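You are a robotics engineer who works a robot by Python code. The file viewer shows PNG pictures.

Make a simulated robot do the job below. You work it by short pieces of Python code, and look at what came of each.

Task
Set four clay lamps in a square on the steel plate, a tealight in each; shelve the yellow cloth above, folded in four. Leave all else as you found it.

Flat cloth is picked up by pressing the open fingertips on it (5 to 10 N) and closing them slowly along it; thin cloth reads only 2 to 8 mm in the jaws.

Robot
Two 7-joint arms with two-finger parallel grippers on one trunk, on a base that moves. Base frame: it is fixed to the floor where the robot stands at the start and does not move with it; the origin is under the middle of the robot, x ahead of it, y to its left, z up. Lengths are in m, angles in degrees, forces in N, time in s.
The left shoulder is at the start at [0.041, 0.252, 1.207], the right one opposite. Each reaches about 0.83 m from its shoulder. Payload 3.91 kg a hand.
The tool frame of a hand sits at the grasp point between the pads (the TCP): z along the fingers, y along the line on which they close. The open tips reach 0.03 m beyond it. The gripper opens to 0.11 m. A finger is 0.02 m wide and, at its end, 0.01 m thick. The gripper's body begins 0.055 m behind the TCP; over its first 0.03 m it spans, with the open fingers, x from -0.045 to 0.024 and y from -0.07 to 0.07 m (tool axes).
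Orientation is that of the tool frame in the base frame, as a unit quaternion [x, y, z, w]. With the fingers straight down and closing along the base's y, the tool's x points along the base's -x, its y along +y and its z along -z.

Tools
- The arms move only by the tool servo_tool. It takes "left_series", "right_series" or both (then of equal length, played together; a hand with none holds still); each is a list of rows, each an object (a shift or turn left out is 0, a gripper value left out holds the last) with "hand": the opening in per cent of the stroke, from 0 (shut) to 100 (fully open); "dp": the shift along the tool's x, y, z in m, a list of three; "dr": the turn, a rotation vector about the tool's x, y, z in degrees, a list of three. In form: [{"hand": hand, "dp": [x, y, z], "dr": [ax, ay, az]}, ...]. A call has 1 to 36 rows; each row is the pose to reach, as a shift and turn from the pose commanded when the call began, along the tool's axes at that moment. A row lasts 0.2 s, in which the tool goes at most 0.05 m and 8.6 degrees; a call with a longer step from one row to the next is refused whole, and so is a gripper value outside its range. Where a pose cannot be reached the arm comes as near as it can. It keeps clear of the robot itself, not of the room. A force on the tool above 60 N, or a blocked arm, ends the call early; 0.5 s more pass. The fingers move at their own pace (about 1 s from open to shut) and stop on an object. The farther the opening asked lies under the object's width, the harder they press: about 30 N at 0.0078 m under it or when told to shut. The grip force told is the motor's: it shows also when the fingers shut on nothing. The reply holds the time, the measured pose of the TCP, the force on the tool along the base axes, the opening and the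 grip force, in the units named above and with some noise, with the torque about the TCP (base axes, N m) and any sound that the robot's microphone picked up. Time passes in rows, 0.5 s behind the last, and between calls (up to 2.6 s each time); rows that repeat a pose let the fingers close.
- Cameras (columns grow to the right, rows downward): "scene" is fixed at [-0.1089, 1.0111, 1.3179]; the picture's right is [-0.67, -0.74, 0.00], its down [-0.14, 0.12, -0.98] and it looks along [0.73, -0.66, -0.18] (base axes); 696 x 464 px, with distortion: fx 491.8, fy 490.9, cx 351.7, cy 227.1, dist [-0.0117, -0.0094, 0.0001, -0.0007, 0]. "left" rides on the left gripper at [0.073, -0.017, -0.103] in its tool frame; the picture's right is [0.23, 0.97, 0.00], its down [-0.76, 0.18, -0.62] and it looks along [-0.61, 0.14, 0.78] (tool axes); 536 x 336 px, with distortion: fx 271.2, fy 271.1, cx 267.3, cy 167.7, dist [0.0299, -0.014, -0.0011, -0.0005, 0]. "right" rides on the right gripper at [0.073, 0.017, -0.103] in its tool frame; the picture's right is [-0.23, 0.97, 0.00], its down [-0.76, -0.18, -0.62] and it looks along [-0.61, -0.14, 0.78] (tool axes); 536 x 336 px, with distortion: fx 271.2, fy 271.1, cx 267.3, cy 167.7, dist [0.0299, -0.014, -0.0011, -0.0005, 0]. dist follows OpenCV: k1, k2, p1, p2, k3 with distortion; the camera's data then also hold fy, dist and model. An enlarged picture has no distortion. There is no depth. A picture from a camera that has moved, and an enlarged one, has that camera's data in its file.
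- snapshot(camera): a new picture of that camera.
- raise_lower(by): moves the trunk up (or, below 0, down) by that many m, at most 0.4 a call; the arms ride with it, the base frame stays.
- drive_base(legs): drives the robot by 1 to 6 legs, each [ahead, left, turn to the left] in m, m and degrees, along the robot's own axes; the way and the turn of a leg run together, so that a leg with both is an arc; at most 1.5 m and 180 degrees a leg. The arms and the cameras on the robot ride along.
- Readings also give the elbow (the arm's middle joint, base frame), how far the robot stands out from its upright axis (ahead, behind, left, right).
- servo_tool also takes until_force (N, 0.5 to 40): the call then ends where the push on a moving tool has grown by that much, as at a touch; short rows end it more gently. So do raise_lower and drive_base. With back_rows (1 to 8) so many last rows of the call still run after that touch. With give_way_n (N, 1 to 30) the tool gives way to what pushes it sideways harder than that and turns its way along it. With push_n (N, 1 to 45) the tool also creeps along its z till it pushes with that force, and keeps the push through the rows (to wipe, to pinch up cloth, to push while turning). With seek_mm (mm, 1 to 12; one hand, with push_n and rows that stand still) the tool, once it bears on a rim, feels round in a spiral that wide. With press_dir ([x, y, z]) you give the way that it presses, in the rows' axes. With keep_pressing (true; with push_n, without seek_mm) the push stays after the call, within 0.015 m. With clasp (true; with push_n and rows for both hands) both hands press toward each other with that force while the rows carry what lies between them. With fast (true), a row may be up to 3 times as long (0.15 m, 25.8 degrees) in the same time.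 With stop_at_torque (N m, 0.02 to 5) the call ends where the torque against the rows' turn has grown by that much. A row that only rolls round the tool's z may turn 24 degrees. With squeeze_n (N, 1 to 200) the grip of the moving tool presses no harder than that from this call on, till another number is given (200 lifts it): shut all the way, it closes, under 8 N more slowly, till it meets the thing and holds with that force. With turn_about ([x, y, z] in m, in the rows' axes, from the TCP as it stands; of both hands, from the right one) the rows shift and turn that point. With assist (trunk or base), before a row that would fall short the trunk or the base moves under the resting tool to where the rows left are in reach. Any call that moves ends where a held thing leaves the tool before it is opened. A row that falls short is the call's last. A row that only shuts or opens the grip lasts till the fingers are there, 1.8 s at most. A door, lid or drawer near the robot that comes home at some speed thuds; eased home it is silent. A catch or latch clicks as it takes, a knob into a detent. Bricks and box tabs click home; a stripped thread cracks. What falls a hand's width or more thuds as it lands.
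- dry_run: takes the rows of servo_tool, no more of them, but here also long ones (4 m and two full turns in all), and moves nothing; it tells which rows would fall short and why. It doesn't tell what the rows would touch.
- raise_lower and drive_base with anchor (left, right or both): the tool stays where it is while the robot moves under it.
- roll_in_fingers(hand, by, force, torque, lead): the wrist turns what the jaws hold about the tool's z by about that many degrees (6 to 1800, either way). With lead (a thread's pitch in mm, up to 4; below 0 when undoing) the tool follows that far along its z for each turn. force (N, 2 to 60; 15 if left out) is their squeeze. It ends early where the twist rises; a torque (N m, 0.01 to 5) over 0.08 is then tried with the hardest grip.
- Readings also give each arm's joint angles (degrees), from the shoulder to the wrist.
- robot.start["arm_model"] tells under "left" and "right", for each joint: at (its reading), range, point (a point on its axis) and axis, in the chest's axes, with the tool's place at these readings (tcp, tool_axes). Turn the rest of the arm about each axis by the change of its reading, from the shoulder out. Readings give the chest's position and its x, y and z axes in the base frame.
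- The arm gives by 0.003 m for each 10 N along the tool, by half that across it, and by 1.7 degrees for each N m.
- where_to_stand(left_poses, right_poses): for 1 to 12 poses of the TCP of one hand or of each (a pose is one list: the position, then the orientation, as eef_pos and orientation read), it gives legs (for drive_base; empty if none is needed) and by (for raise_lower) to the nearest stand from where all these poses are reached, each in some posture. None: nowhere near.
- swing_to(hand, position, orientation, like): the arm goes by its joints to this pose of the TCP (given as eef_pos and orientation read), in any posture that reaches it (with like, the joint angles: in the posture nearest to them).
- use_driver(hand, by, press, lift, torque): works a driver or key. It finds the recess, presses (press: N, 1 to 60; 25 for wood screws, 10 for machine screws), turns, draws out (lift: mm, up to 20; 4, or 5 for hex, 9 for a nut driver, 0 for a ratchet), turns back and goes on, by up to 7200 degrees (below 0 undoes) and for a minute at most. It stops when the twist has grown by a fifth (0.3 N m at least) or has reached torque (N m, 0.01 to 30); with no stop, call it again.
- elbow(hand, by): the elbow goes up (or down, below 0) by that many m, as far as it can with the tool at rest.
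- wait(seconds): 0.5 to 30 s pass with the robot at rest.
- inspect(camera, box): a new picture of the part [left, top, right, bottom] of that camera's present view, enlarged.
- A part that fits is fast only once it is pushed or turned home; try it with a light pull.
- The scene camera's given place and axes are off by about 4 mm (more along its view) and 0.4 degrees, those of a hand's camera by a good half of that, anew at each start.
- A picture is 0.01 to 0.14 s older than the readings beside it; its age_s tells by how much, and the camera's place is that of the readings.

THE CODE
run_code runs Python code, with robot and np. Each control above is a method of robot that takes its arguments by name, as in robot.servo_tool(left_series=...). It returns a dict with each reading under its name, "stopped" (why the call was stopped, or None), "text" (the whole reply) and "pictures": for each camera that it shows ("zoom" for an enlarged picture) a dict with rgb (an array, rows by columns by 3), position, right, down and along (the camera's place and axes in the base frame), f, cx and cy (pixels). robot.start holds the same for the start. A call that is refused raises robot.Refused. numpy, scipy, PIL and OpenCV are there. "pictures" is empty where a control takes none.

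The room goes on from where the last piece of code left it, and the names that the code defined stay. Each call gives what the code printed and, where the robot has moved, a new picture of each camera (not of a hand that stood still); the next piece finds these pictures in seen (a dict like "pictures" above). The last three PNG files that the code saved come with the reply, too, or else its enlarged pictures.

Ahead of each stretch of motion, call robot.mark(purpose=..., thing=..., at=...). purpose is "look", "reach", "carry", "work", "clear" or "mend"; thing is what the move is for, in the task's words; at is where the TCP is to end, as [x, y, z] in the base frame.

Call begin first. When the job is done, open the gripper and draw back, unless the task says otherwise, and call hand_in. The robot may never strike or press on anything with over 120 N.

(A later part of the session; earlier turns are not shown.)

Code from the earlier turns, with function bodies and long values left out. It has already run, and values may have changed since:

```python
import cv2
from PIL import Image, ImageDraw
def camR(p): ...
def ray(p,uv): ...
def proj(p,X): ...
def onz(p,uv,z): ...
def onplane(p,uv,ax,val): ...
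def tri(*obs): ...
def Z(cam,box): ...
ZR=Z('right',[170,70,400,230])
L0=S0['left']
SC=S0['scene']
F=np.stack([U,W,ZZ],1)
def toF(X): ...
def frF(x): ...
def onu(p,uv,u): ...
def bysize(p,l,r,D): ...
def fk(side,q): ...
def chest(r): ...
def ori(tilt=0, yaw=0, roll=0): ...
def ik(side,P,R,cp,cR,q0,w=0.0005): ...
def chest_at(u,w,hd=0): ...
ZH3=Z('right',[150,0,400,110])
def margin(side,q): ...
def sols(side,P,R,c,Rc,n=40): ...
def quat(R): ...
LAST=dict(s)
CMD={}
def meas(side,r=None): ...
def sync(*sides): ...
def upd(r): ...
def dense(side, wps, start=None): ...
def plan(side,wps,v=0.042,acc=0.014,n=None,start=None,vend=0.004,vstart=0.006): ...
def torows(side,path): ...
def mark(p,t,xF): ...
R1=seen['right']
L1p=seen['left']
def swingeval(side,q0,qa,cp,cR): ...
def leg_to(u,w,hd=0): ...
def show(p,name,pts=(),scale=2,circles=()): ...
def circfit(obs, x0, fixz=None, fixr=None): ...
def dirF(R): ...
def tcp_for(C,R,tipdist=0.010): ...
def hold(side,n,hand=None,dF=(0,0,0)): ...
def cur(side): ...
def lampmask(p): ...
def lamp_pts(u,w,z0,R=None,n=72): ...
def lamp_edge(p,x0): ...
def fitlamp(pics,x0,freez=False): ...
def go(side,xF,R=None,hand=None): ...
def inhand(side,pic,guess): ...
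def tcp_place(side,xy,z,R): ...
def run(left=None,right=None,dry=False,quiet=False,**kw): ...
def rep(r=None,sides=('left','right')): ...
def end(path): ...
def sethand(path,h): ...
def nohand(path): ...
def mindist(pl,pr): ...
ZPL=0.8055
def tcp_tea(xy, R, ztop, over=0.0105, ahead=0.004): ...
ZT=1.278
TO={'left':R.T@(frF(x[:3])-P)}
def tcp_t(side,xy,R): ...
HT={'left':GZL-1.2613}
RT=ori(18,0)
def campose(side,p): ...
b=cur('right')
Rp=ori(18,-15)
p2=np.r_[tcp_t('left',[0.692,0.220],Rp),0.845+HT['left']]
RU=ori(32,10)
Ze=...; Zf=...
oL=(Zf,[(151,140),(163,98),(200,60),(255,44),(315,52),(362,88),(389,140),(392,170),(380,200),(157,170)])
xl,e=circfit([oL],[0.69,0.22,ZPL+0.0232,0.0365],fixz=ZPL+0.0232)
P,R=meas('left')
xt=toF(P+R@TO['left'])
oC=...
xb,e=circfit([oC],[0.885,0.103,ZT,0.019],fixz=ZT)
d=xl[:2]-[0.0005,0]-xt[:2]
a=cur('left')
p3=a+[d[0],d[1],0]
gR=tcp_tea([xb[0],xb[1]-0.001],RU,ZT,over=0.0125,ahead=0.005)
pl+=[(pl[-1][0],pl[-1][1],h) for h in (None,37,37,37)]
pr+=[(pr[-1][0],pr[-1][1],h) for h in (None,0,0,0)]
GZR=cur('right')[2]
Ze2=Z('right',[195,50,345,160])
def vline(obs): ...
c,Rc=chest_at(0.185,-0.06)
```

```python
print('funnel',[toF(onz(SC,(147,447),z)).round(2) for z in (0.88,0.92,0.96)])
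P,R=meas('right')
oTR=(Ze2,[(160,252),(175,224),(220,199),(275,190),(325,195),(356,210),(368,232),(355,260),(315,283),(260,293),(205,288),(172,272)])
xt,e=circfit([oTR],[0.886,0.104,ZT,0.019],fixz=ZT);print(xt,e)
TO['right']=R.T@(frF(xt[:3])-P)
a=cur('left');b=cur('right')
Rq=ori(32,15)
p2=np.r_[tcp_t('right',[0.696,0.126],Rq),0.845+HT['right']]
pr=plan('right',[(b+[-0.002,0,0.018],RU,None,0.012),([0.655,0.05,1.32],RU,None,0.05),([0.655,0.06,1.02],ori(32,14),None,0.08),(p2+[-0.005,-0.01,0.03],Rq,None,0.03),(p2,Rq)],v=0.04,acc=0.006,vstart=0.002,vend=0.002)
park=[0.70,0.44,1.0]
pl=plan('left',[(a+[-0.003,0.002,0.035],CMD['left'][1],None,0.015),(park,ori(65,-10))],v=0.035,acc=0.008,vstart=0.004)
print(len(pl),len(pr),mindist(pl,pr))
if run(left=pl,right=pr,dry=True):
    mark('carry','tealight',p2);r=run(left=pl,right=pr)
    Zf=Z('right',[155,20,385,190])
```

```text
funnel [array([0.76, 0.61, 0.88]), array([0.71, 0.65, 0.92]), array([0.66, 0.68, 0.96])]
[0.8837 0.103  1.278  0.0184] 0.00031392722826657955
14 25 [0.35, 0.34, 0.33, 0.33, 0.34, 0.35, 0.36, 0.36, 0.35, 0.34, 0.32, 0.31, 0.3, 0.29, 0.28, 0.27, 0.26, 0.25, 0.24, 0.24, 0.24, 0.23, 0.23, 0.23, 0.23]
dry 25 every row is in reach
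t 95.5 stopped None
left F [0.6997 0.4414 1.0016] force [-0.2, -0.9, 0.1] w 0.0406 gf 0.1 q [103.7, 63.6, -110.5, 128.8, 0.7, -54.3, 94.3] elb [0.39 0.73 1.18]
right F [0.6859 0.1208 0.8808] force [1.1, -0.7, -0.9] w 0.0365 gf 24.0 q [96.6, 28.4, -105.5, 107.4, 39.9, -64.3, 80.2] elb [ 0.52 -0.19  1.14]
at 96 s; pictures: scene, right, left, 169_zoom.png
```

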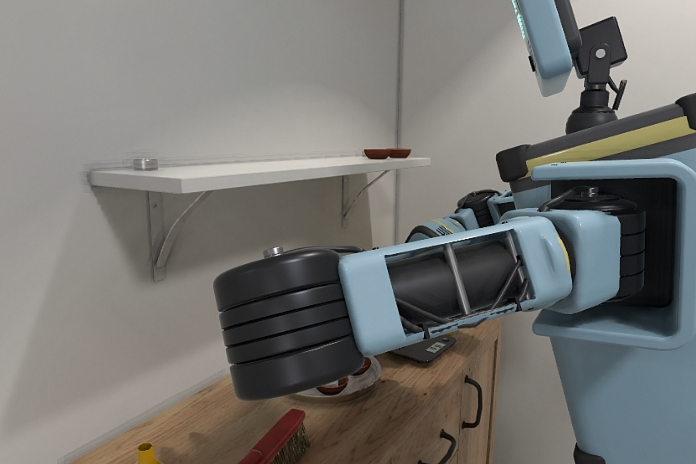

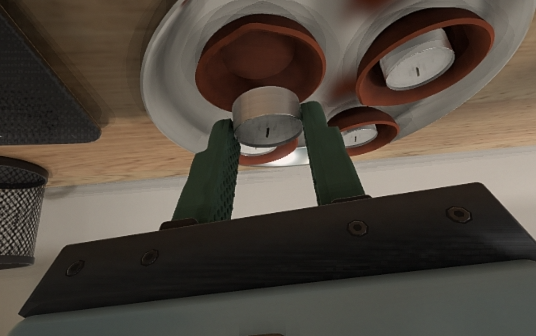

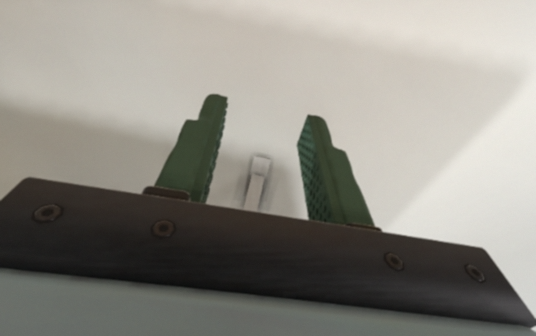

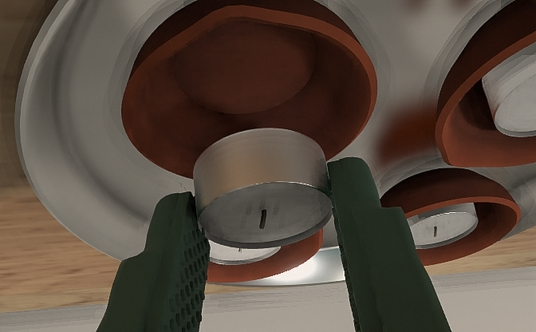

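```python
oL=(Zf,[(122,112),(132,72),(165,38),(310,17),(350,40),(374,78),(372,115),(350,147),(170,170),(135,146)])
xl,e=circfit([oL],[0.696,0.126,ZPL+0.0232,0.0365],fixz=ZPL+0.0232);print('rim',xl,e)
P,R=meas('right');zt_=toF(P)[2]-(GZR-ZT)
oT=(Zf,[(197,222),(206,203),(237,187),(272,181),(305,185),(325,195),(333,209),(324,227),(297,242),(262,248),(227,245),(205,235)])
xt,e=circfit([oT],[0.696,0.126,zt_,0.019],fixz=zt_);xt2,e2=circfit([oT],[0.696,0.126,zt_,0.019],fixr=0.019);print('tea',xt,xt2,toF(P+R@TO['right']))
d=xl[:2]-[0.001,0]-(xt[:2]+xt2[:2])/2;print(d)
assert np.linalg.norm(d)<0.006
b=cur('right');p3=b+[d[0],d[1],0];p3[2]=0.8245+HT['right']
pr=plan('right',[(p3+[0,0,0.010],None,None,0.005),(p3,)],v=0.008,acc=0.003,vend=0.001,vstart=0.003,n=6)
pr+=[(pr[-1][0],pr[-1][1],h) for h in (None,37,37)]
mark('carry','tealight',p3)
r=run(right=pr);print('want',p3)
Zf2=Z('right',[155,20,385,190])
```

```text
rim [0.6987 0.1258 0.8287 0.0372] 0.0005689357630450233
tea [0.6973 0.1256 0.8633 0.0187] [0.6995 0.126  0.8622 0.019 ] [0.6969 0.1226 0.8634]
[-0.0007 -0.    ]
t 97.8 stopped None
right F [0.6849 0.123  0.8576] force [0.9, -0.5, 0.0] w 0.039 gf 0.1 q [93.9, 27.6, -106.1, 105.3, 37.2, -63.1, 80.7] elb [ 0.52 -0.19  1.12]
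want [0.6852 0.1208 0.8587]
at 98 s; pictures: scene, right, 172_zoom.png
```

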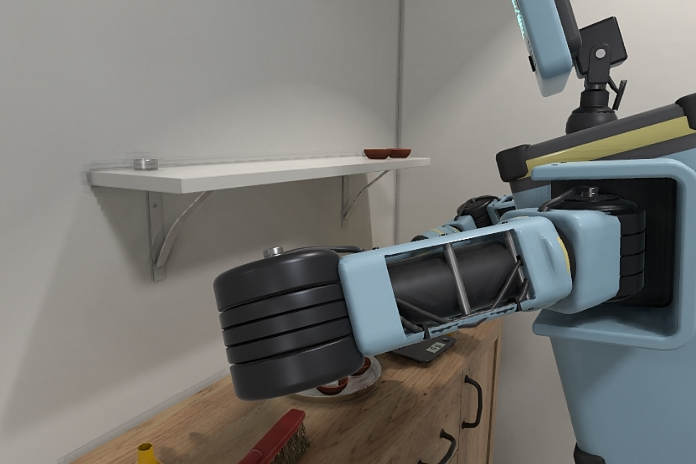

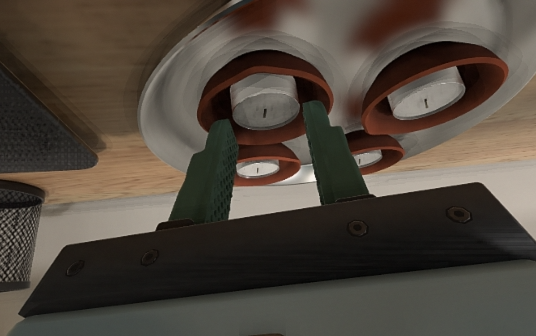

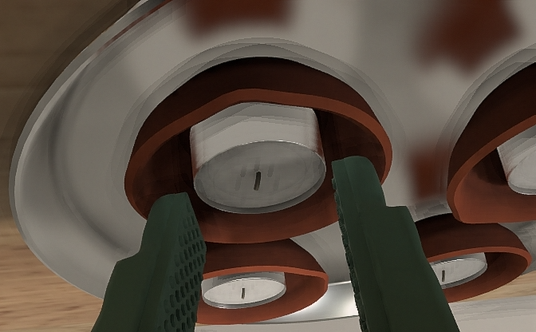

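```python
b=cur('right');Rb=CMD['right'][1]
pr=sum([go('right',b+[0,0,z],None,34.2) for z in (0.001,0.004,0.010)],[])
tg=[0.66,0.09,0.97]
pr+=plan('right',[(b+[-0.003,0,0.04],Rb,None,0.02),(tg,ori(3,20))],start=end(pr),vstart=0.008,acc=0.01)
mark('clear','tealight',tg)
r=run(right=pr)
Zp=Z('right',[100,0,440,215])
```

```text
t 100.9 stopped None
right F [0.6606 0.0903 0.9704] force [-0.7, 0.2, 0.1] w 0.0381 gf 0.1 q [109.0, 29.0, -98.9, 101.2, 86.6, -79.8, 52.9] elb [ 0.53 -0.2   1.2 ]
at 101 s; pictures: scene, right, 175_zoom.png
```

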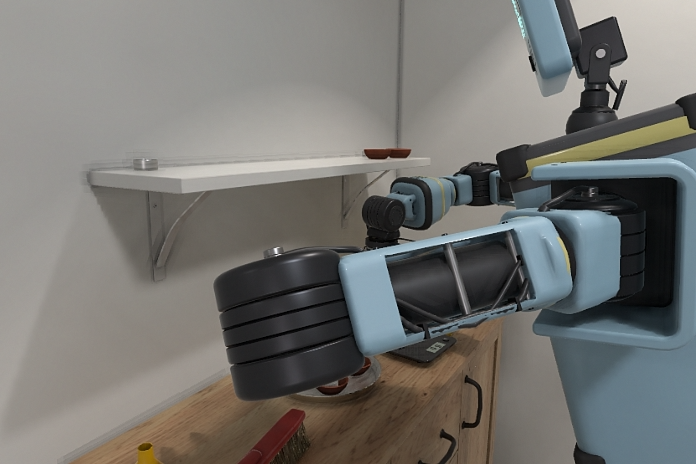

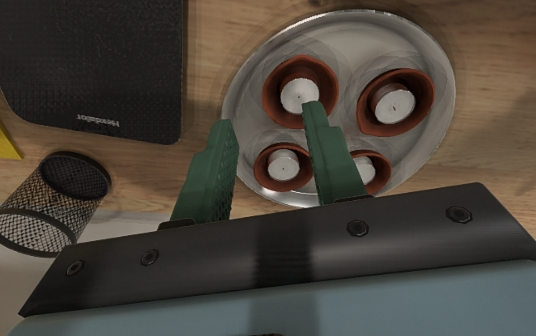

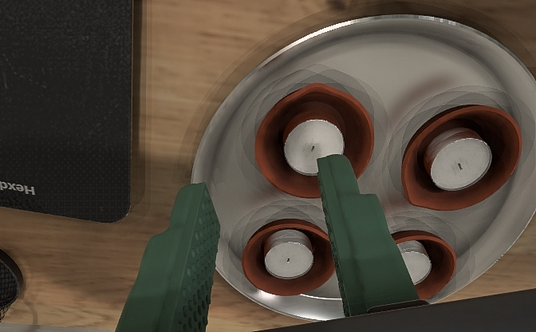

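```python
cp,cR=chest(LAST)
for o in sorted(sols('left',*meas('left'),cp,cR,25),key=lambda o:o[2][2])[:6]: print(o)
tg=[0.625,-0.305,1.0]
pr=plan('right',[(tg,ori(0,0),50)],v=0.044,acc=0.012)
run(right=pr,dry=True)
mark('reach','yellow cloth',tg)
c,Rc=cp,cR;q=np.array(LAST['right_joint angles'])
for P,R,h in pr[::2]+[pr[-1]]:
    q,e,el=ik('right',P,R,c,Rc,q);print(toF(P).round(2),q.round(0),toF(el).round(2))
```

```text
(15, array([ 26.,  22.,  -8., 129.,  15., -66.,  13.]), array([0.3 , 0.57, 0.91]))
(15, array([ 29.,  33., -15., 129.,  14., -63.,  25.]), array([0.3 , 0.62, 0.93]))
(15, array([ 30.,  36., -18., 129.,  14., -62.,  29.]), array([0.31, 0.63, 0.94]))
(15, array([ 30.,  36., -17., 129.,  14., -62.,  29.]), array([0.31, 0.63, 0.94]))
(15, array([ 72.,  64., -74., 129.,   5., -55.,  76.]), array([0.37, 0.73, 1.11]))
(15, array([ 80.,  65., -83., 129.,   4., -55.,  80.]), array([0.37, 0.73, 1.13]))
dry 13 every row is in reach
[0.66 0.08 0.97] [109.  31. -99. 102.  87. -80.  53.] [ 0.53 -0.2   1.21]
[0.65 0.02 0.98] [110.  40. -99. 107.  87. -80.  51.] [ 0.5  -0.25  1.21]
[ 0.65 -0.07  0.98] [ 111.   53. -100.  110.   88.  -81.   45.] [ 0.45 -0.31  1.21]
[ 0.64 -0.15  0.99] [ 112.   65. -100.  109.   89.  -82.   37.] [ 0.4  -0.35  1.21]
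[ 0.63 -0.23  0.99] [ 113.   73. -100.  104.   90.  -84.   28.] [ 0.35 -0.37  1.21]
[ 0.63 -0.28  1.  ] [ 114.   76. -100.  100.   90.  -85.   22.] [ 0.33 -0.38  1.21]
[ 0.62 -0.3   1.  ] [ 114.   78. -100.   97.   91.  -86.   19.] [ 0.33 -0.38  1.21]
[ 0.62 -0.3   1.  ] [ 114.   78. -100.   97.   91.  -86.   19.] [ 0.33 -0.38  1.21]
at 101 s; pictures: scene
```

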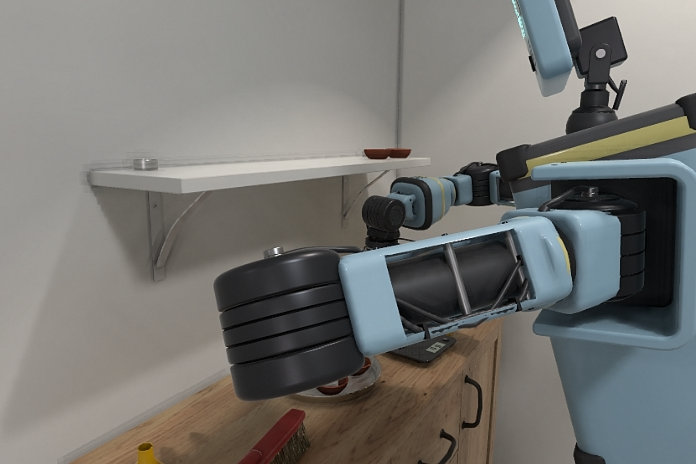

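```python
mark('reach','yellow cloth',tg)
r=run(right=pr)
mark('clear','yellow cloth',cur('left'))
r=upd(robot.elbow(hand='left',by=-0.26));rep(r)
Zc1=Z('right',[90,0,460,230])
```

```text
t 104.1 stopped None
right F [ 0.6237 -0.306   1.0004] force [-0.4, 0.5, -0.1] w 0.0552 gf 0.0 q [111.7, 77.5, -97.8, 96.8, 90.2, -85.9, 19.3] elb [ 0.32 -0.38  1.21]
t 107.2 stopped None
left F [0.6994 0.4415 1.0015] force [-0.3, -1.2, 0.0] w 0.0406 gf 0.0 q [27.8, 31.0, -13.5, 128.8, 14.6, -63.7, 22.9] elb [0.3  0.61 0.93]
right F [ 0.6237 -0.3059  1.0006] force [0.3, 0.0, 0.1] w 0.0552 gf 0.0 q [114.5, 77.7, -100.0, 97.2, 90.6, -85.8, 19.4] elb [ 0.33 -0.38  1.21]
at 107 s; pictures: scene, right, 181_zoom.png
```

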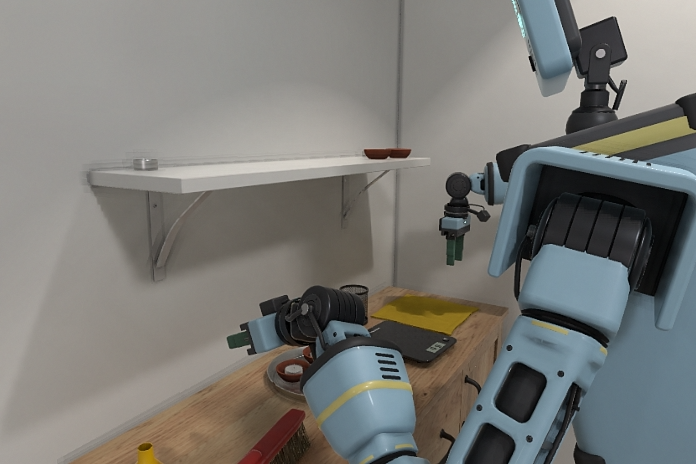

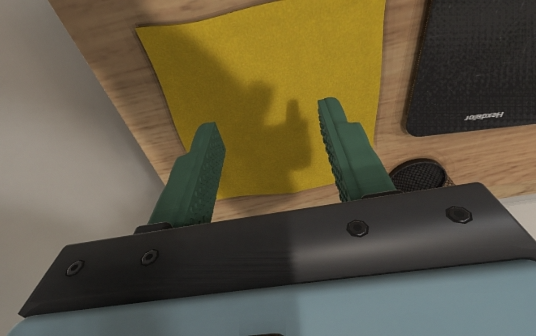

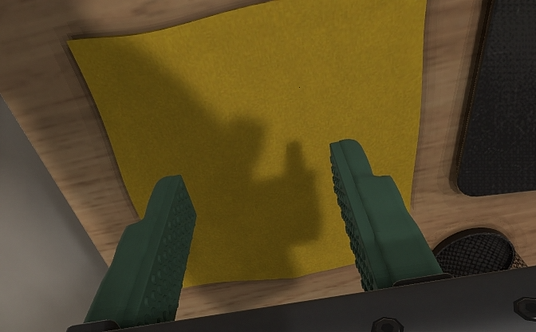

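```python
def top(p,z,ur=(0.50,0.95),wr=(-0.52,-0.07),res=0.001):
    us=np.arange(ur[1],ur[0],-res);ws=np.arange(wr[1],wr[0],-res)
    Ug,Wg=np.meshgrid(us,ws,indexing='ij')
    X=np.stack([Ug,Wg,np.full_like(Ug,z)],-1).reshape(-1,3)@F.T
    Xc=(X-p['position'])@camR(p)
    x=Xc[:,0]/Xc[:,2];y=Xc[:,1]/Xc[:,2];d=p.get('dist',None)
    bad=(Xc[:,2]<0.01)|(x*x+y*y>2.2)
    if d is not None:
        r2=x*x+y*y;k=1+d[0]*r2+d[1]*r2*r2;x,y=x*k+2*d[2]*x*y+d[3]*(r2+2*x*x),y*k+d[2]*(r2+2*y*y)+2*d[3]*x*y
    mx=(p['f']*x+p['cx']);my=(p.get('fy',p['f'])*y+p['cy']);mx[bad]=-10
    im=cv2.remap(p['rgb'],mx.reshape(Ug.shape).astype(np.float32),my.reshape(Ug.shape).astype(np.float32),cv2.INTER_LINEAR)
    im=np.clip(im*1.35,0,255).astype(np.uint8)
    I=Image.fromarray(im);d=ImageDraw.Draw(I)
    for u in np.arange(np.ceil(ur[0]*20)/20,ur[1],0.05):
        y=(ur[1]-u)/res;d.line([0,y,len(ws),y],fill=(0,200,255));d.text((2,y+1),'%.2f'%u,fill=(255,255,255))
    for w in np.arange(np.ceil(wr[0]*20)/20,wr[1],0.05):
        x=(wr[1]-w)/res;d.line([x,0,x,len(us)],fill=(0,200,255));d.text((x+2,2),'%.2f'%w,fill=(255,255,255))
    return I
def side(ims,name):
    Wd=sum(i.width for i in ims);H=max(i.height for i in ims);o=Image.new('RGB',(Wd,H));x=0
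    for i in ims: o.paste(i,(x,0));x+=i.width
    o.save(name)
Zs=Z('scene',[355,270,505,370])
side([top(seen['right'],0.807),top(ZR,0.807),top(Zs,0.807)],'a.png')
print(toF(tri((seen['right'],(136,28)),(ZR,(100,191)))[0]),toF(onz(seen['right'],(136,28),0.807)))
```

```text
[ 0.5817 -0.4306  0.8064] [ 0.5817 -0.4302  0.807 ]
at 107 s; pictures: a.png
```

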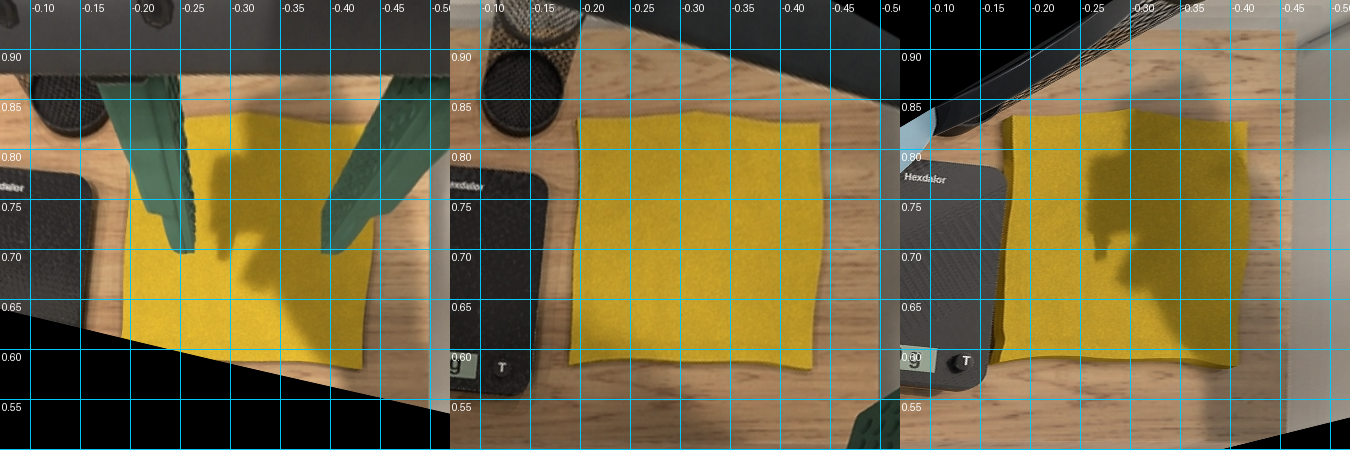

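```python
Rc0=ori(0,-2)
tg=np.array([0.708,-0.3155,0.841])
pr=plan('right',[(tg+[-0.005,0,0.04],Rc0,None,0.04),(tg,Rc0)],v=0.04,acc=0.009,vend=0.002)
mark('reach','yellow cloth',tg-[0,0,0.005])
r=run(right=pr)
mark('work','yellow cloth',tg-[0,0,0.005])
rows=hold('right',4,50)+[(CMD['right'][0],CMD['right'][1],h) for h in (45,39,33,27,21,15,9,3,0,0)]
r=run(right=rows,push_n=7,squeeze_n=200)
Zs=Z('scene',[355,250,505,350])
```

```text
t 109.4 stopped None
right F [ 0.7082 -0.3141  0.8409] force [-0.2, -0.1, 0.5] w 0.0552 gf 0.0 q [95.8, 56.9, -103.5, 64.4, 94.2, -65.2, 9.4] elb [ 0.43 -0.32  1.15]
t 114.2 stopped None
right F [ 0.71   -0.3159  0.8334] force [0.3, -0.2, 6.4] w 0.0045 gf 29.7 q [94.5, 56.2, -102.8, 62.9, 94.4, -64.7, 9.0] elb [ 0.43 -0.32  1.15]
at 114 s; pictures: scene, right, 186_zoom.png
```

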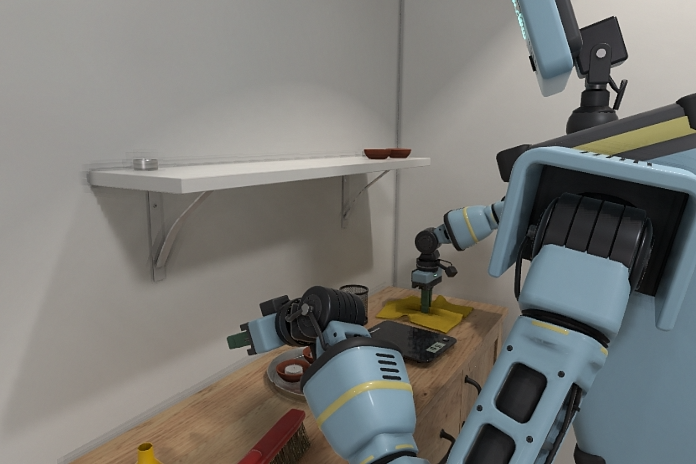

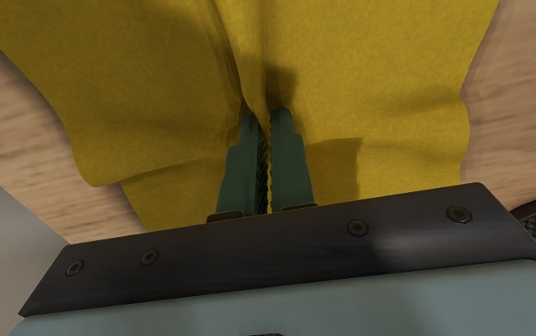

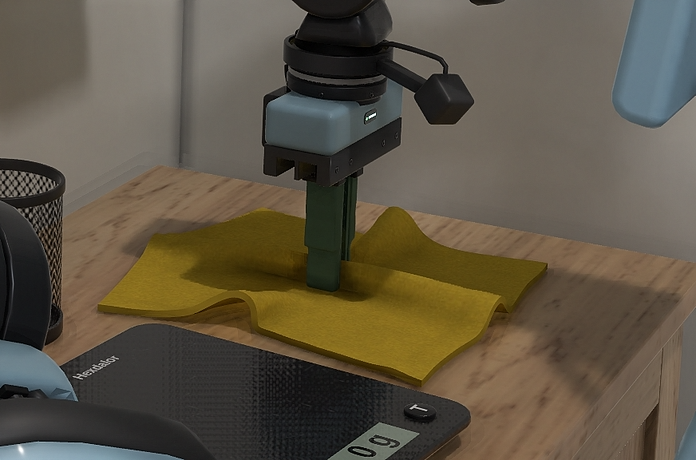

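```python
b=cur('right');print(b)
tg=np.array([b[0],b[1],0.885])
mark('work','yellow cloth',tg)
r=run(right=plan('right',[(tg,)],v=0.012,acc=0.004,vstart=0.003,vend=0.002))
Zs=Z('scene',[355,250,505,350])
```

```text
[ 0.71   -0.3159  0.8334]
t 116.0 stopped None
right F [ 0.7098 -0.316   0.8834] force [-0.5, 0.8, -0.4] w 0.0045 gf 29.8 q [99.3, 59.5, -100.9, 68.1, 92.9, -70.8, 11.0] elb [ 0.42 -0.33  1.17]
at 116 s; pictures: scene, right, 189_zoom.png
```

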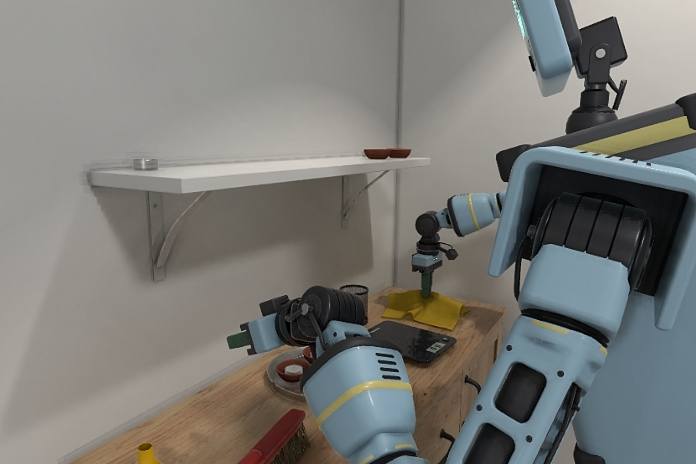

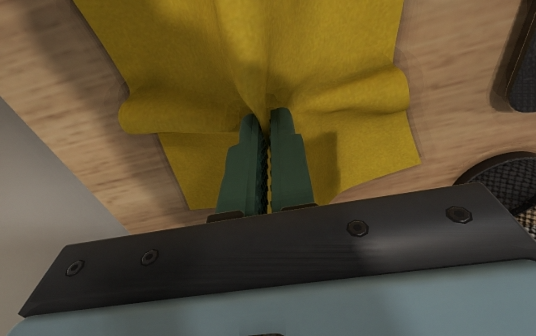

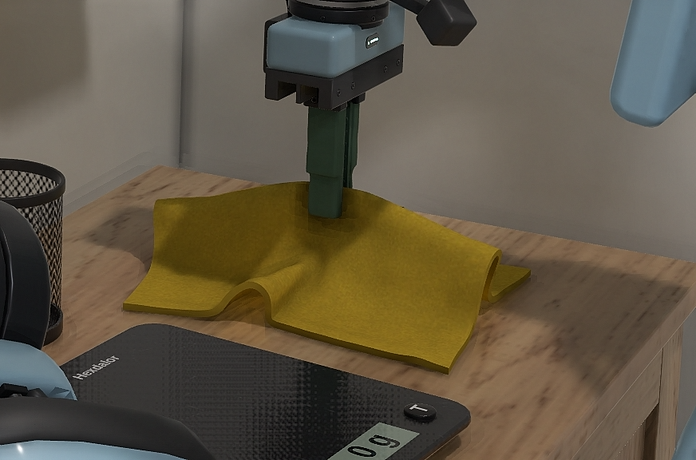

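```python
tg=np.array([b[0],b[1],0.935])
mark('work','yellow cloth',tg)
r=run(right=plan('right',[(tg,)],v=0.014,acc=0.004,vstart=0.003,vend=0.002))
Zs=Z('scene',[355,235,505,335])
```

```text
t 118.0 stopped None
right F [ 0.7079 -0.3158  0.9326] force [-0.5, -0.5, 0.4] w 0.0045 gf 30.4 q [104.8, 61.6, -100.7, 71.7, 92.9, -76.5, 12.3] elb [ 0.41 -0.34  1.19]
at 119 s; pictures: scene, right, 192_zoom.png
```

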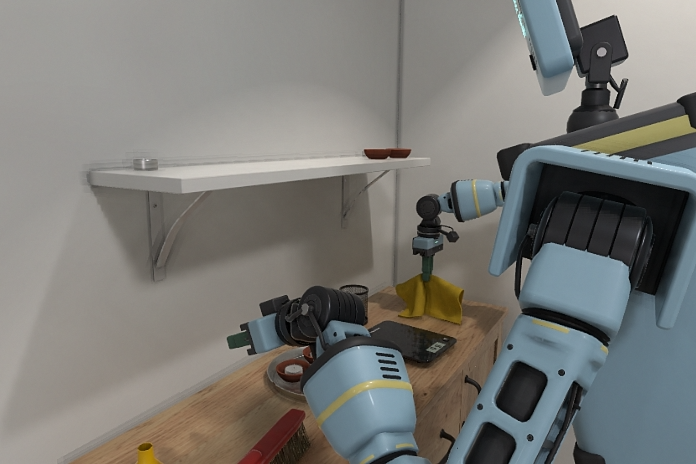

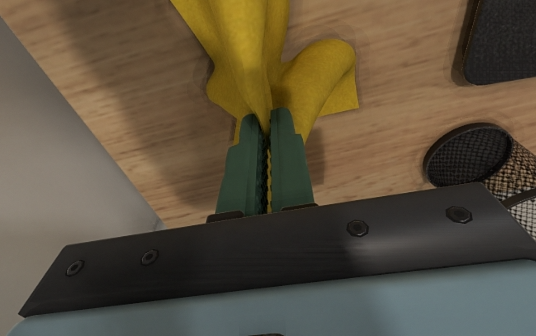

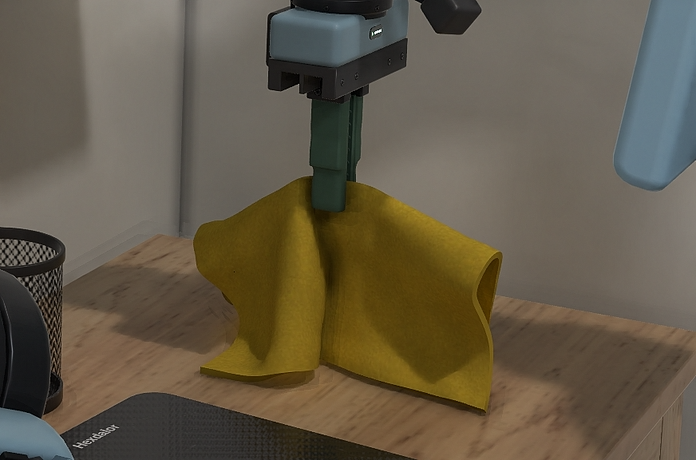

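```python
b=cur('right');Rb=CMD['right'][1]
full=[([0.707,-0.35,0.928],Rb,None,0.02),([0.705,-0.385,0.895],Rb,None,0.02),([0.703,-0.42,0.85],Rb)]
run(right=plan('right',full,v=0.014,acc=0.004),dry=True)
pr=plan('right',full[:2],v=0.012,acc=0.004,vstart=0.003,vend=0.003)
mark('work','yellow cloth',full[1][0])
r=run(right=pr)
Zs=Z('scene',[365,245,515,345])
```

```text
dry 12 every row is in reach
t 121.2 stopped None
right F [ 0.7067 -0.3849  0.8974] force [-0.4, -0.1, 0.2] w 0.0045 gf 29.6 q [98.5, 60.2, -98.6, 56.1, 95.8, -73.2, -2.2] elb [ 0.41 -0.33  1.17]
at 121 s; pictures: scene, right, 196_zoom.png
```

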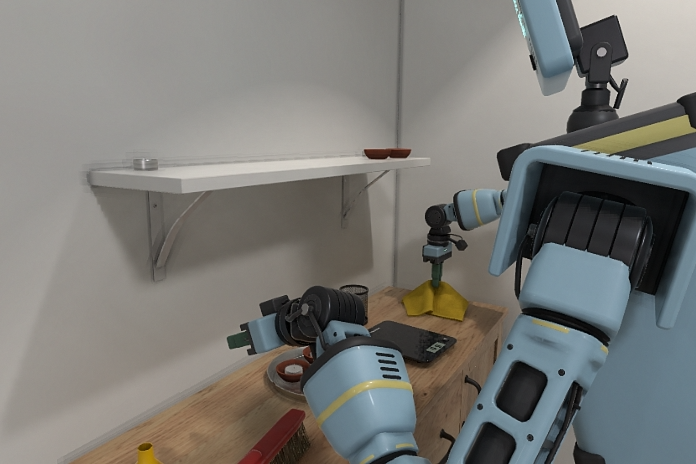

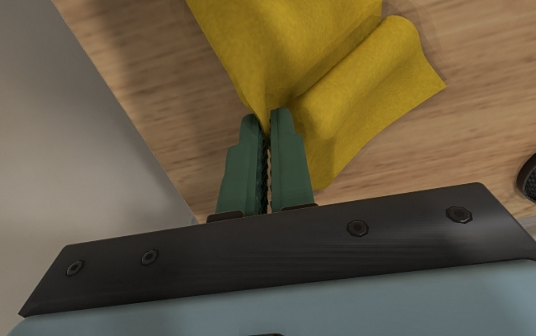

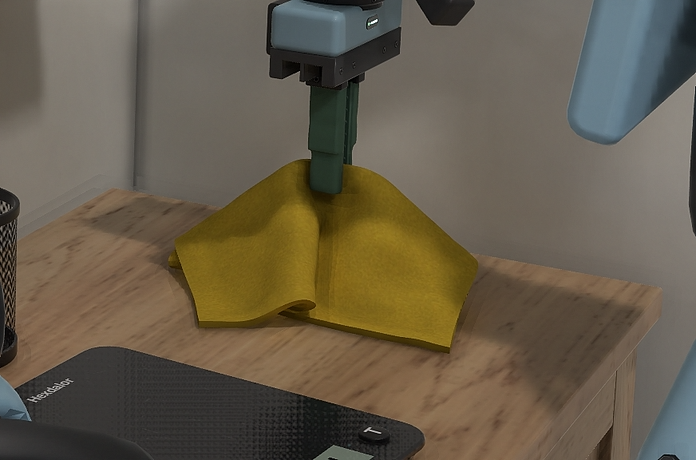

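```python
Zs=Z('scene',[395,265,485,330])
Zr=Z('right',[160,0,470,200])
side([top(seen['right'],0.808),top(Zs,0.808)],'a.png')
show(Zs,'b.png',scale=1);show(Zr,'c.png',scale=2)
```

```text
at 121 s; pictures: a.png, b.png, c.png
```

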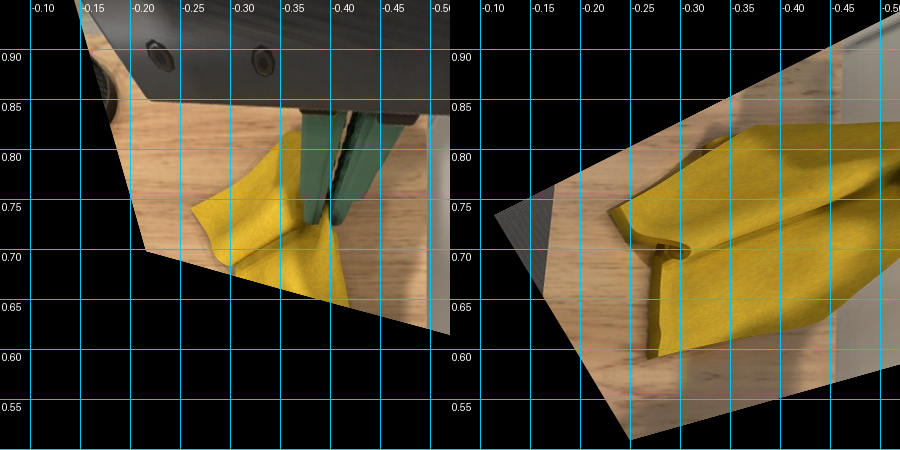

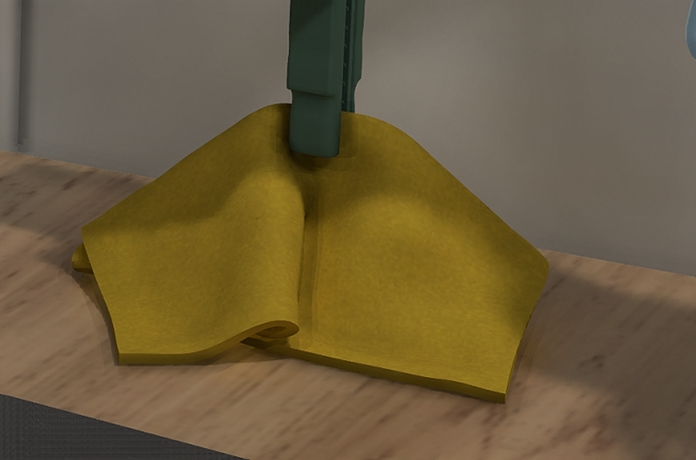

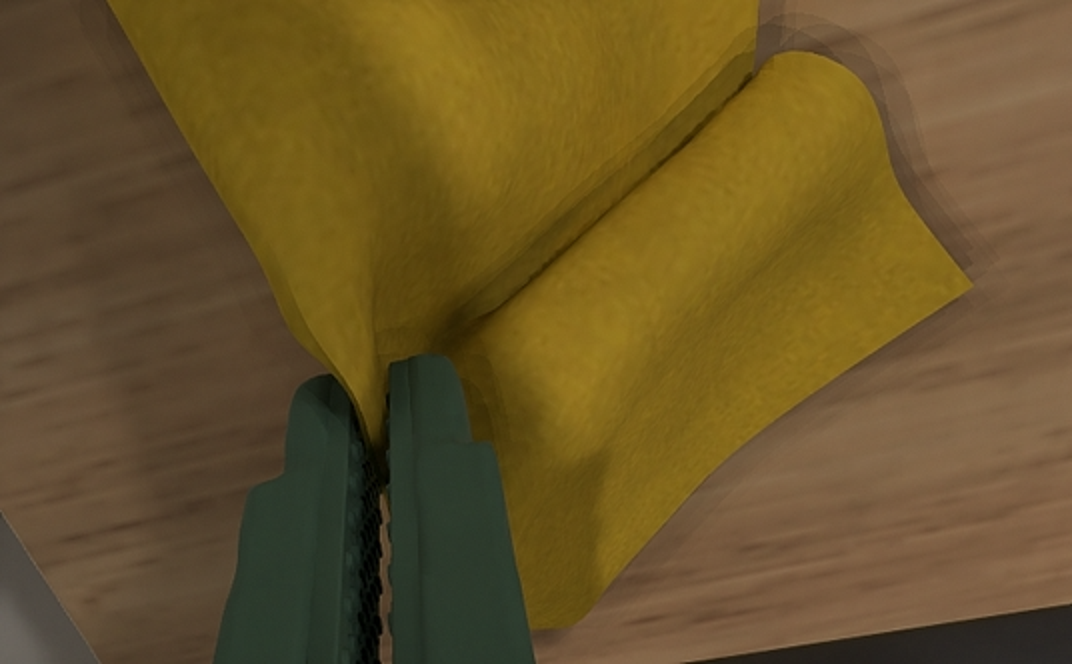

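```python
Rb=CMD['right'][1]
pr=plan('right',[([0.703,-0.408,0.858],Rb)],v=0.016,acc=0.005,vstart=0.004,vend=0.003)
pr+=[(pr[-1][0],Rb,h) for h in (25,45,45)]
tg=[0.575,-0.335,0.94]
pr+=plan('right',[([0.70,-0.405,0.90],Rb,None,0.03),(tg,ori(0,35))],start=end(pr),v=0.035,acc=0.01)
if run(right=pr,dry=True):
    mark('mend','yellow cloth',tg)
    r=run(right=pr)
    Zs=Z('scene',[385,275,495,345])
    side([top(Z('right',[60,0,476,260]),0.808),top(Zs,0.808)],'a.png');show(Zs,'b.png',scale=1)
```

```text
dry 20 every row is in reach
t 126.3 stopped None
right F [ 0.5765 -0.3347  0.9391] force [0.1, 0.2, 0.0] w 0.0495 gf 0.1 q [102.8, 85.8, -97.9, 101.4, 86.9, -76.9, -19.0] elb [ 0.28 -0.39  1.2 ]
at 126 s; pictures: scene, right, a.png, b.png
```

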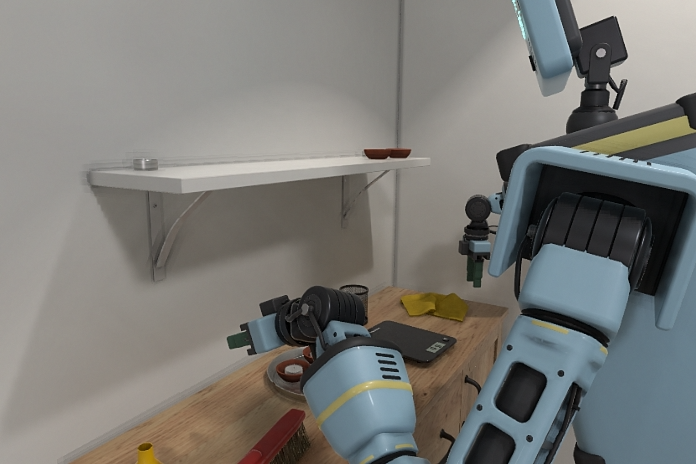

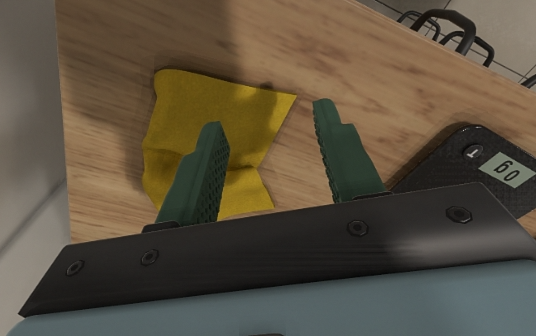

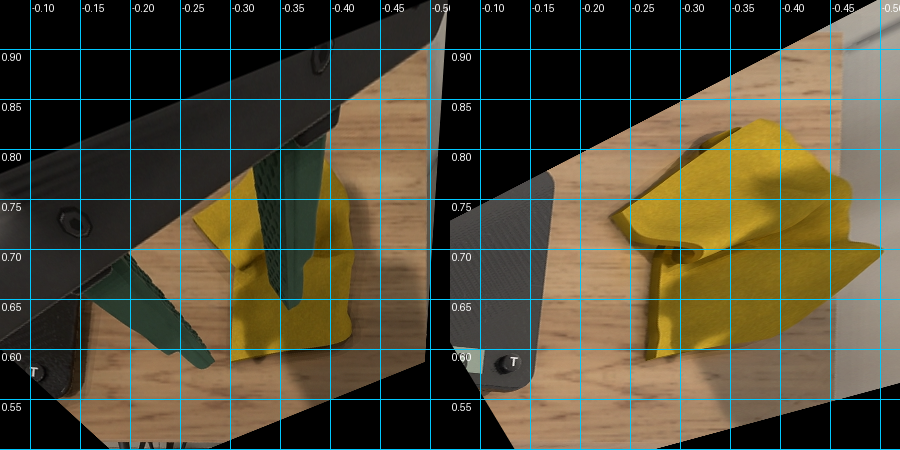

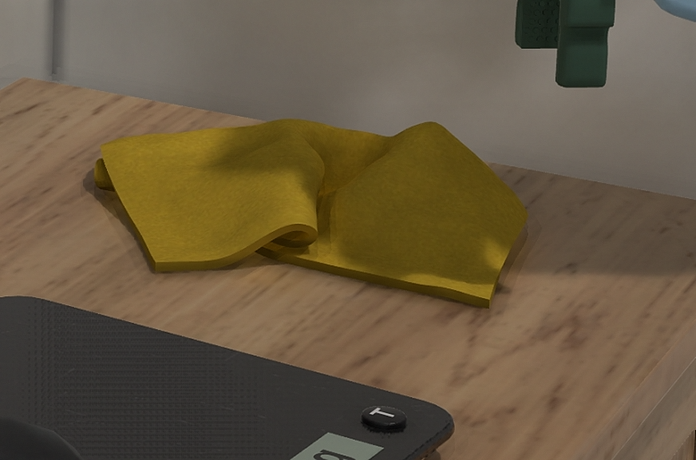

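```python
Zr=Z('right',[200,55,320,160]);Zs2=Z('scene',[430,295,480,330])
for p,n in ((Zr,'a.png'),(Zs2,'b.png')):
    Image.fromarray(np.clip(p['rgb']*1.6,0,255).astype(np.uint8)).save(n)
print(Zr['rgb'].shape,toF(onz(seen['right'],(297,95),0.807)))
```

```text
(332, 536, 3) [ 0.5893 -0.2998  0.807 ]
at 126 s; pictures: a.png, b.png
```

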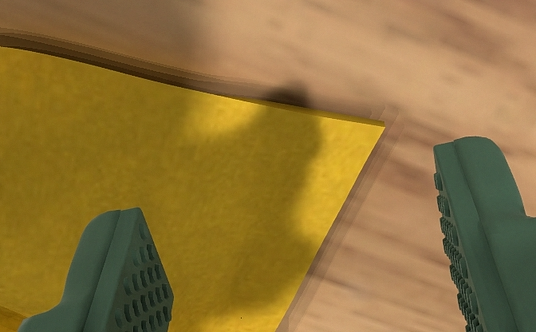

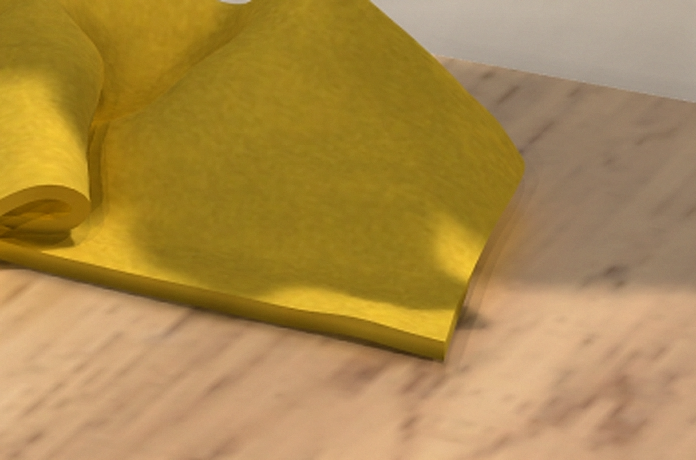

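```python
def oriv(z,x):
    z=np.array(z,float);z/=np.linalg.norm(z);x=np.array(x,float);x-=z*(x@z);x/=np.linalg.norm(x)
    return F@np.stack([x,np.cross(z,x),z],1)
dg=np.array([0.75,-0.66,0]);Bc=np.array([0.5893,-0.2998,0.841])
tg=Bc+0.030*dg;Rk=ori(0,48.6)
pr=plan('right',[(tg+[-0.003,0,0.035],Rk,42,0.03),(tg,Rk,42)],v=0.035,acc=0.008,vend=0.002)
mark('reach','yellow cloth',tg-[0,0,0.007])
r=run(right=pr)
mark('work','yellow cloth',tg-[0,0,0.007])
rows=hold('right',3,42)+[(CMD['right'][0],CMD['right'][1],h) for h in (37,31,25,19,13,7,2,0,0)]
r=run(right=rows,push_n=7)
Zs=Z('scene',[405,275,495,335]);Zr=Z('right',[170,30,370,200])
```

```text
t 128.2 stopped None
right F [ 0.6095 -0.3189  0.8394] force [0.8, -0.1, 0.7] w 0.0475 gf 0.0 q [95.3, 73.6, -105.1, 89.6, 85.7, -62.9, -31.0] elb [ 0.34 -0.37  1.17]
t 132.4 stopped None
right F [ 0.6115 -0.3187  0.8345] force [1.7, -0.5, 6.1] w 0.0042 gf 29.8 q [94.2, 73.2, -104.8, 88.9, 85.3, -61.7, -30.9] elb [ 0.34 -0.37  1.17]
at 132 s; pictures: scene, right, 209_zoom.png, 210_zoom.png
```

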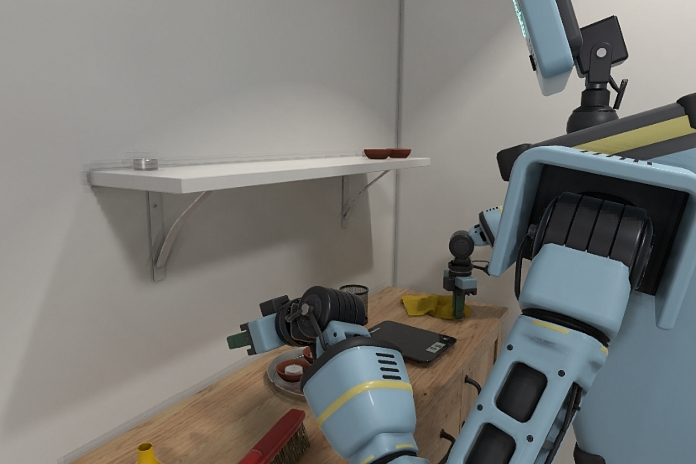

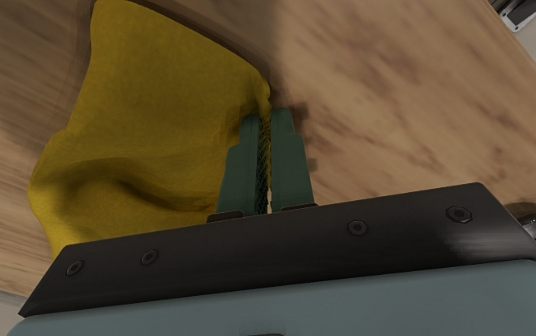

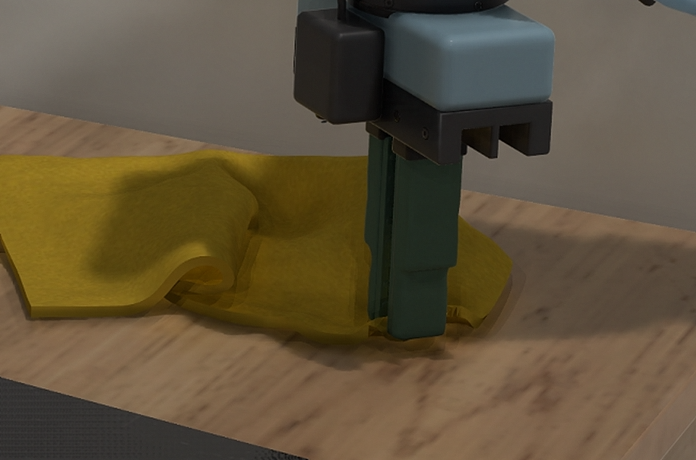

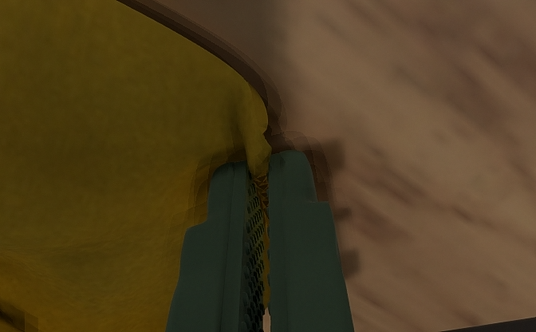

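```python
b=cur('right')
Rpre=oriv([0.35,0.15,-0.92],[0,1,0])
wps=[(b+[0.005,0,0.05],Rk,None,0.02),([0.63,-0.29,1.05],ori(0,10),None,0.06),([0.62,-0.20,1.21],oriv([0.15,0.05,-1],[-0.75,0.66,0]),None,0.06),([0.61,-0.02,1.25],Rpre)]
pr=plan('right',wps,v=0.04,acc=0.006,vstart=0.004,vend=0.003)
print(len(pr));cp,cR=chest(LAST);q=np.array(LAST['right_joint angles'])
for P,R,h in pr[::3]+[pr[-1]]:
    q,e,el=ik('right',P,R,cp,cR,q);print(toF(P).round(2),q.round(0),round(e,3),toF(el).round(2))
if run(right=pr,dry=True):
    mark('carry','yellow cloth',wps[-1][0]);r=run(right=pr)
    Zs=Z('scene',[300,130,560,340])
```

```text
30
[ 0.61 -0.32  0.84] [  95.   74. -104.   89.   86.  -63.  -31.] 0.0 [ 0.34 -0.37  1.17]
[ 0.62 -0.32  0.89] [ 100.   76. -102.   93.   87.  -70.  -30.] 0.0 [ 0.33 -0.37  1.19]
[ 0.62 -0.3   0.97] [107.  78. -98.  97.  89. -82. -10.] 0.0 [ 0.33 -0.38  1.2 ]
[ 0.63 -0.28  1.05] [115.  76. -93.  99.  92. -94.  13.] 0.0 [ 0.33 -0.37  1.22]
[ 0.63 -0.25  1.11] [121.  75. -89. 102.  96. -99.  38.] 0.0 [ 0.34 -0.37  1.23]
[ 0.62 -0.22  1.17] [ 127.   73.  -86.  105.  100. -103.   64.] 0.0 [ 0.35 -0.37  1.25]
[ 0.62 -0.17  1.21] [ 132.   68.  -84.  108.  104. -103.   92.] 0.0 [ 0.36 -0.36  1.27]
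[ 0.61 -0.1   1.23] [134.  63. -83. 113. 106. -98. 120.] 0.0 [ 0.38 -0.34  1.29]
[ 0.61 -0.06  1.24] [135.  58. -83. 116. 105. -94. 140.] 0.0 [ 0.4  -0.33  1.3 ]
[ 0.61 -0.03  1.25] [137.  55. -83. 117. 104. -92. 152.] 0.0 [ 0.41 -0.31  1.31]
[ 0.61 -0.02  1.25] [137.  54. -83. 117. 104. -92. 155.] 0.0 [ 0.42 -0.31  1.32]
dry 30 every row is in reach
t 138.7 stopped None
right F [ 0.6093 -0.0214  1.2468] force [-0.4, 1.1, 0.2] w 0.0039 gf 30.0 q [135.9, 54.0, -81.5, 117.5, 103.9, -92.3, 155.2] elb [ 0.42 -0.31  1.31]
at 139 s; pictures: scene, right, 214_zoom.png
```

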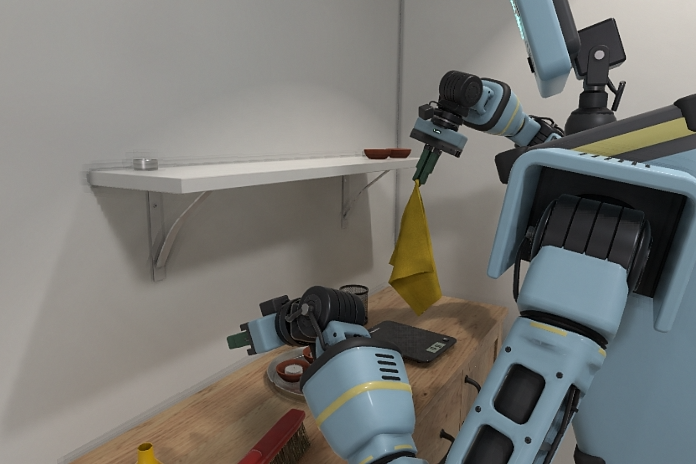

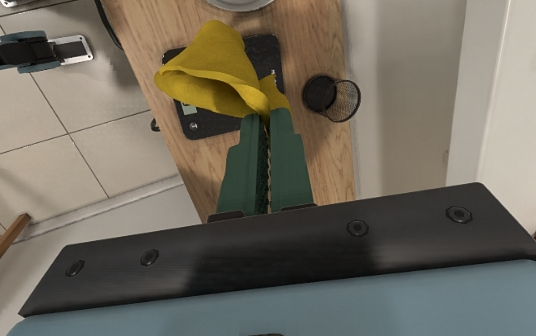

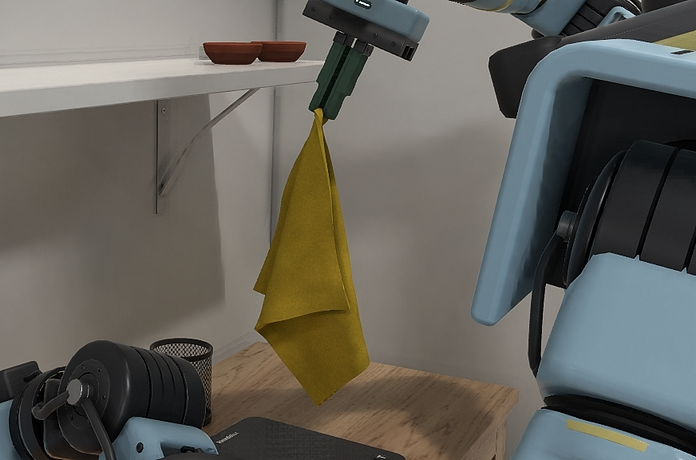

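```python
Zs=Z('scene',[355,165,475,325]);Zr=Z('right',[140,10,310,135]);Zs3=Z('scene',[400,160,445,205])
def bright(p,n,g=1.5,sc=1):
    im=Image.fromarray(np.clip(p['rgb']*g,0,255).astype(np.uint8));im.resize((im.width*sc,im.height*sc),Image.BICUBIC).save(n)
bright(Zs,'a.png',1.6,2);bright(Zr,'b.png',1.4,2);bright(Zs3,'c.png',1.6)
print(Zs['rgb'].shape,Zr['rgb'].shape)
```

```text
(460, 696, 3) (332, 536, 3)
at 142 s; pictures: a.png, b.png, c.png
```

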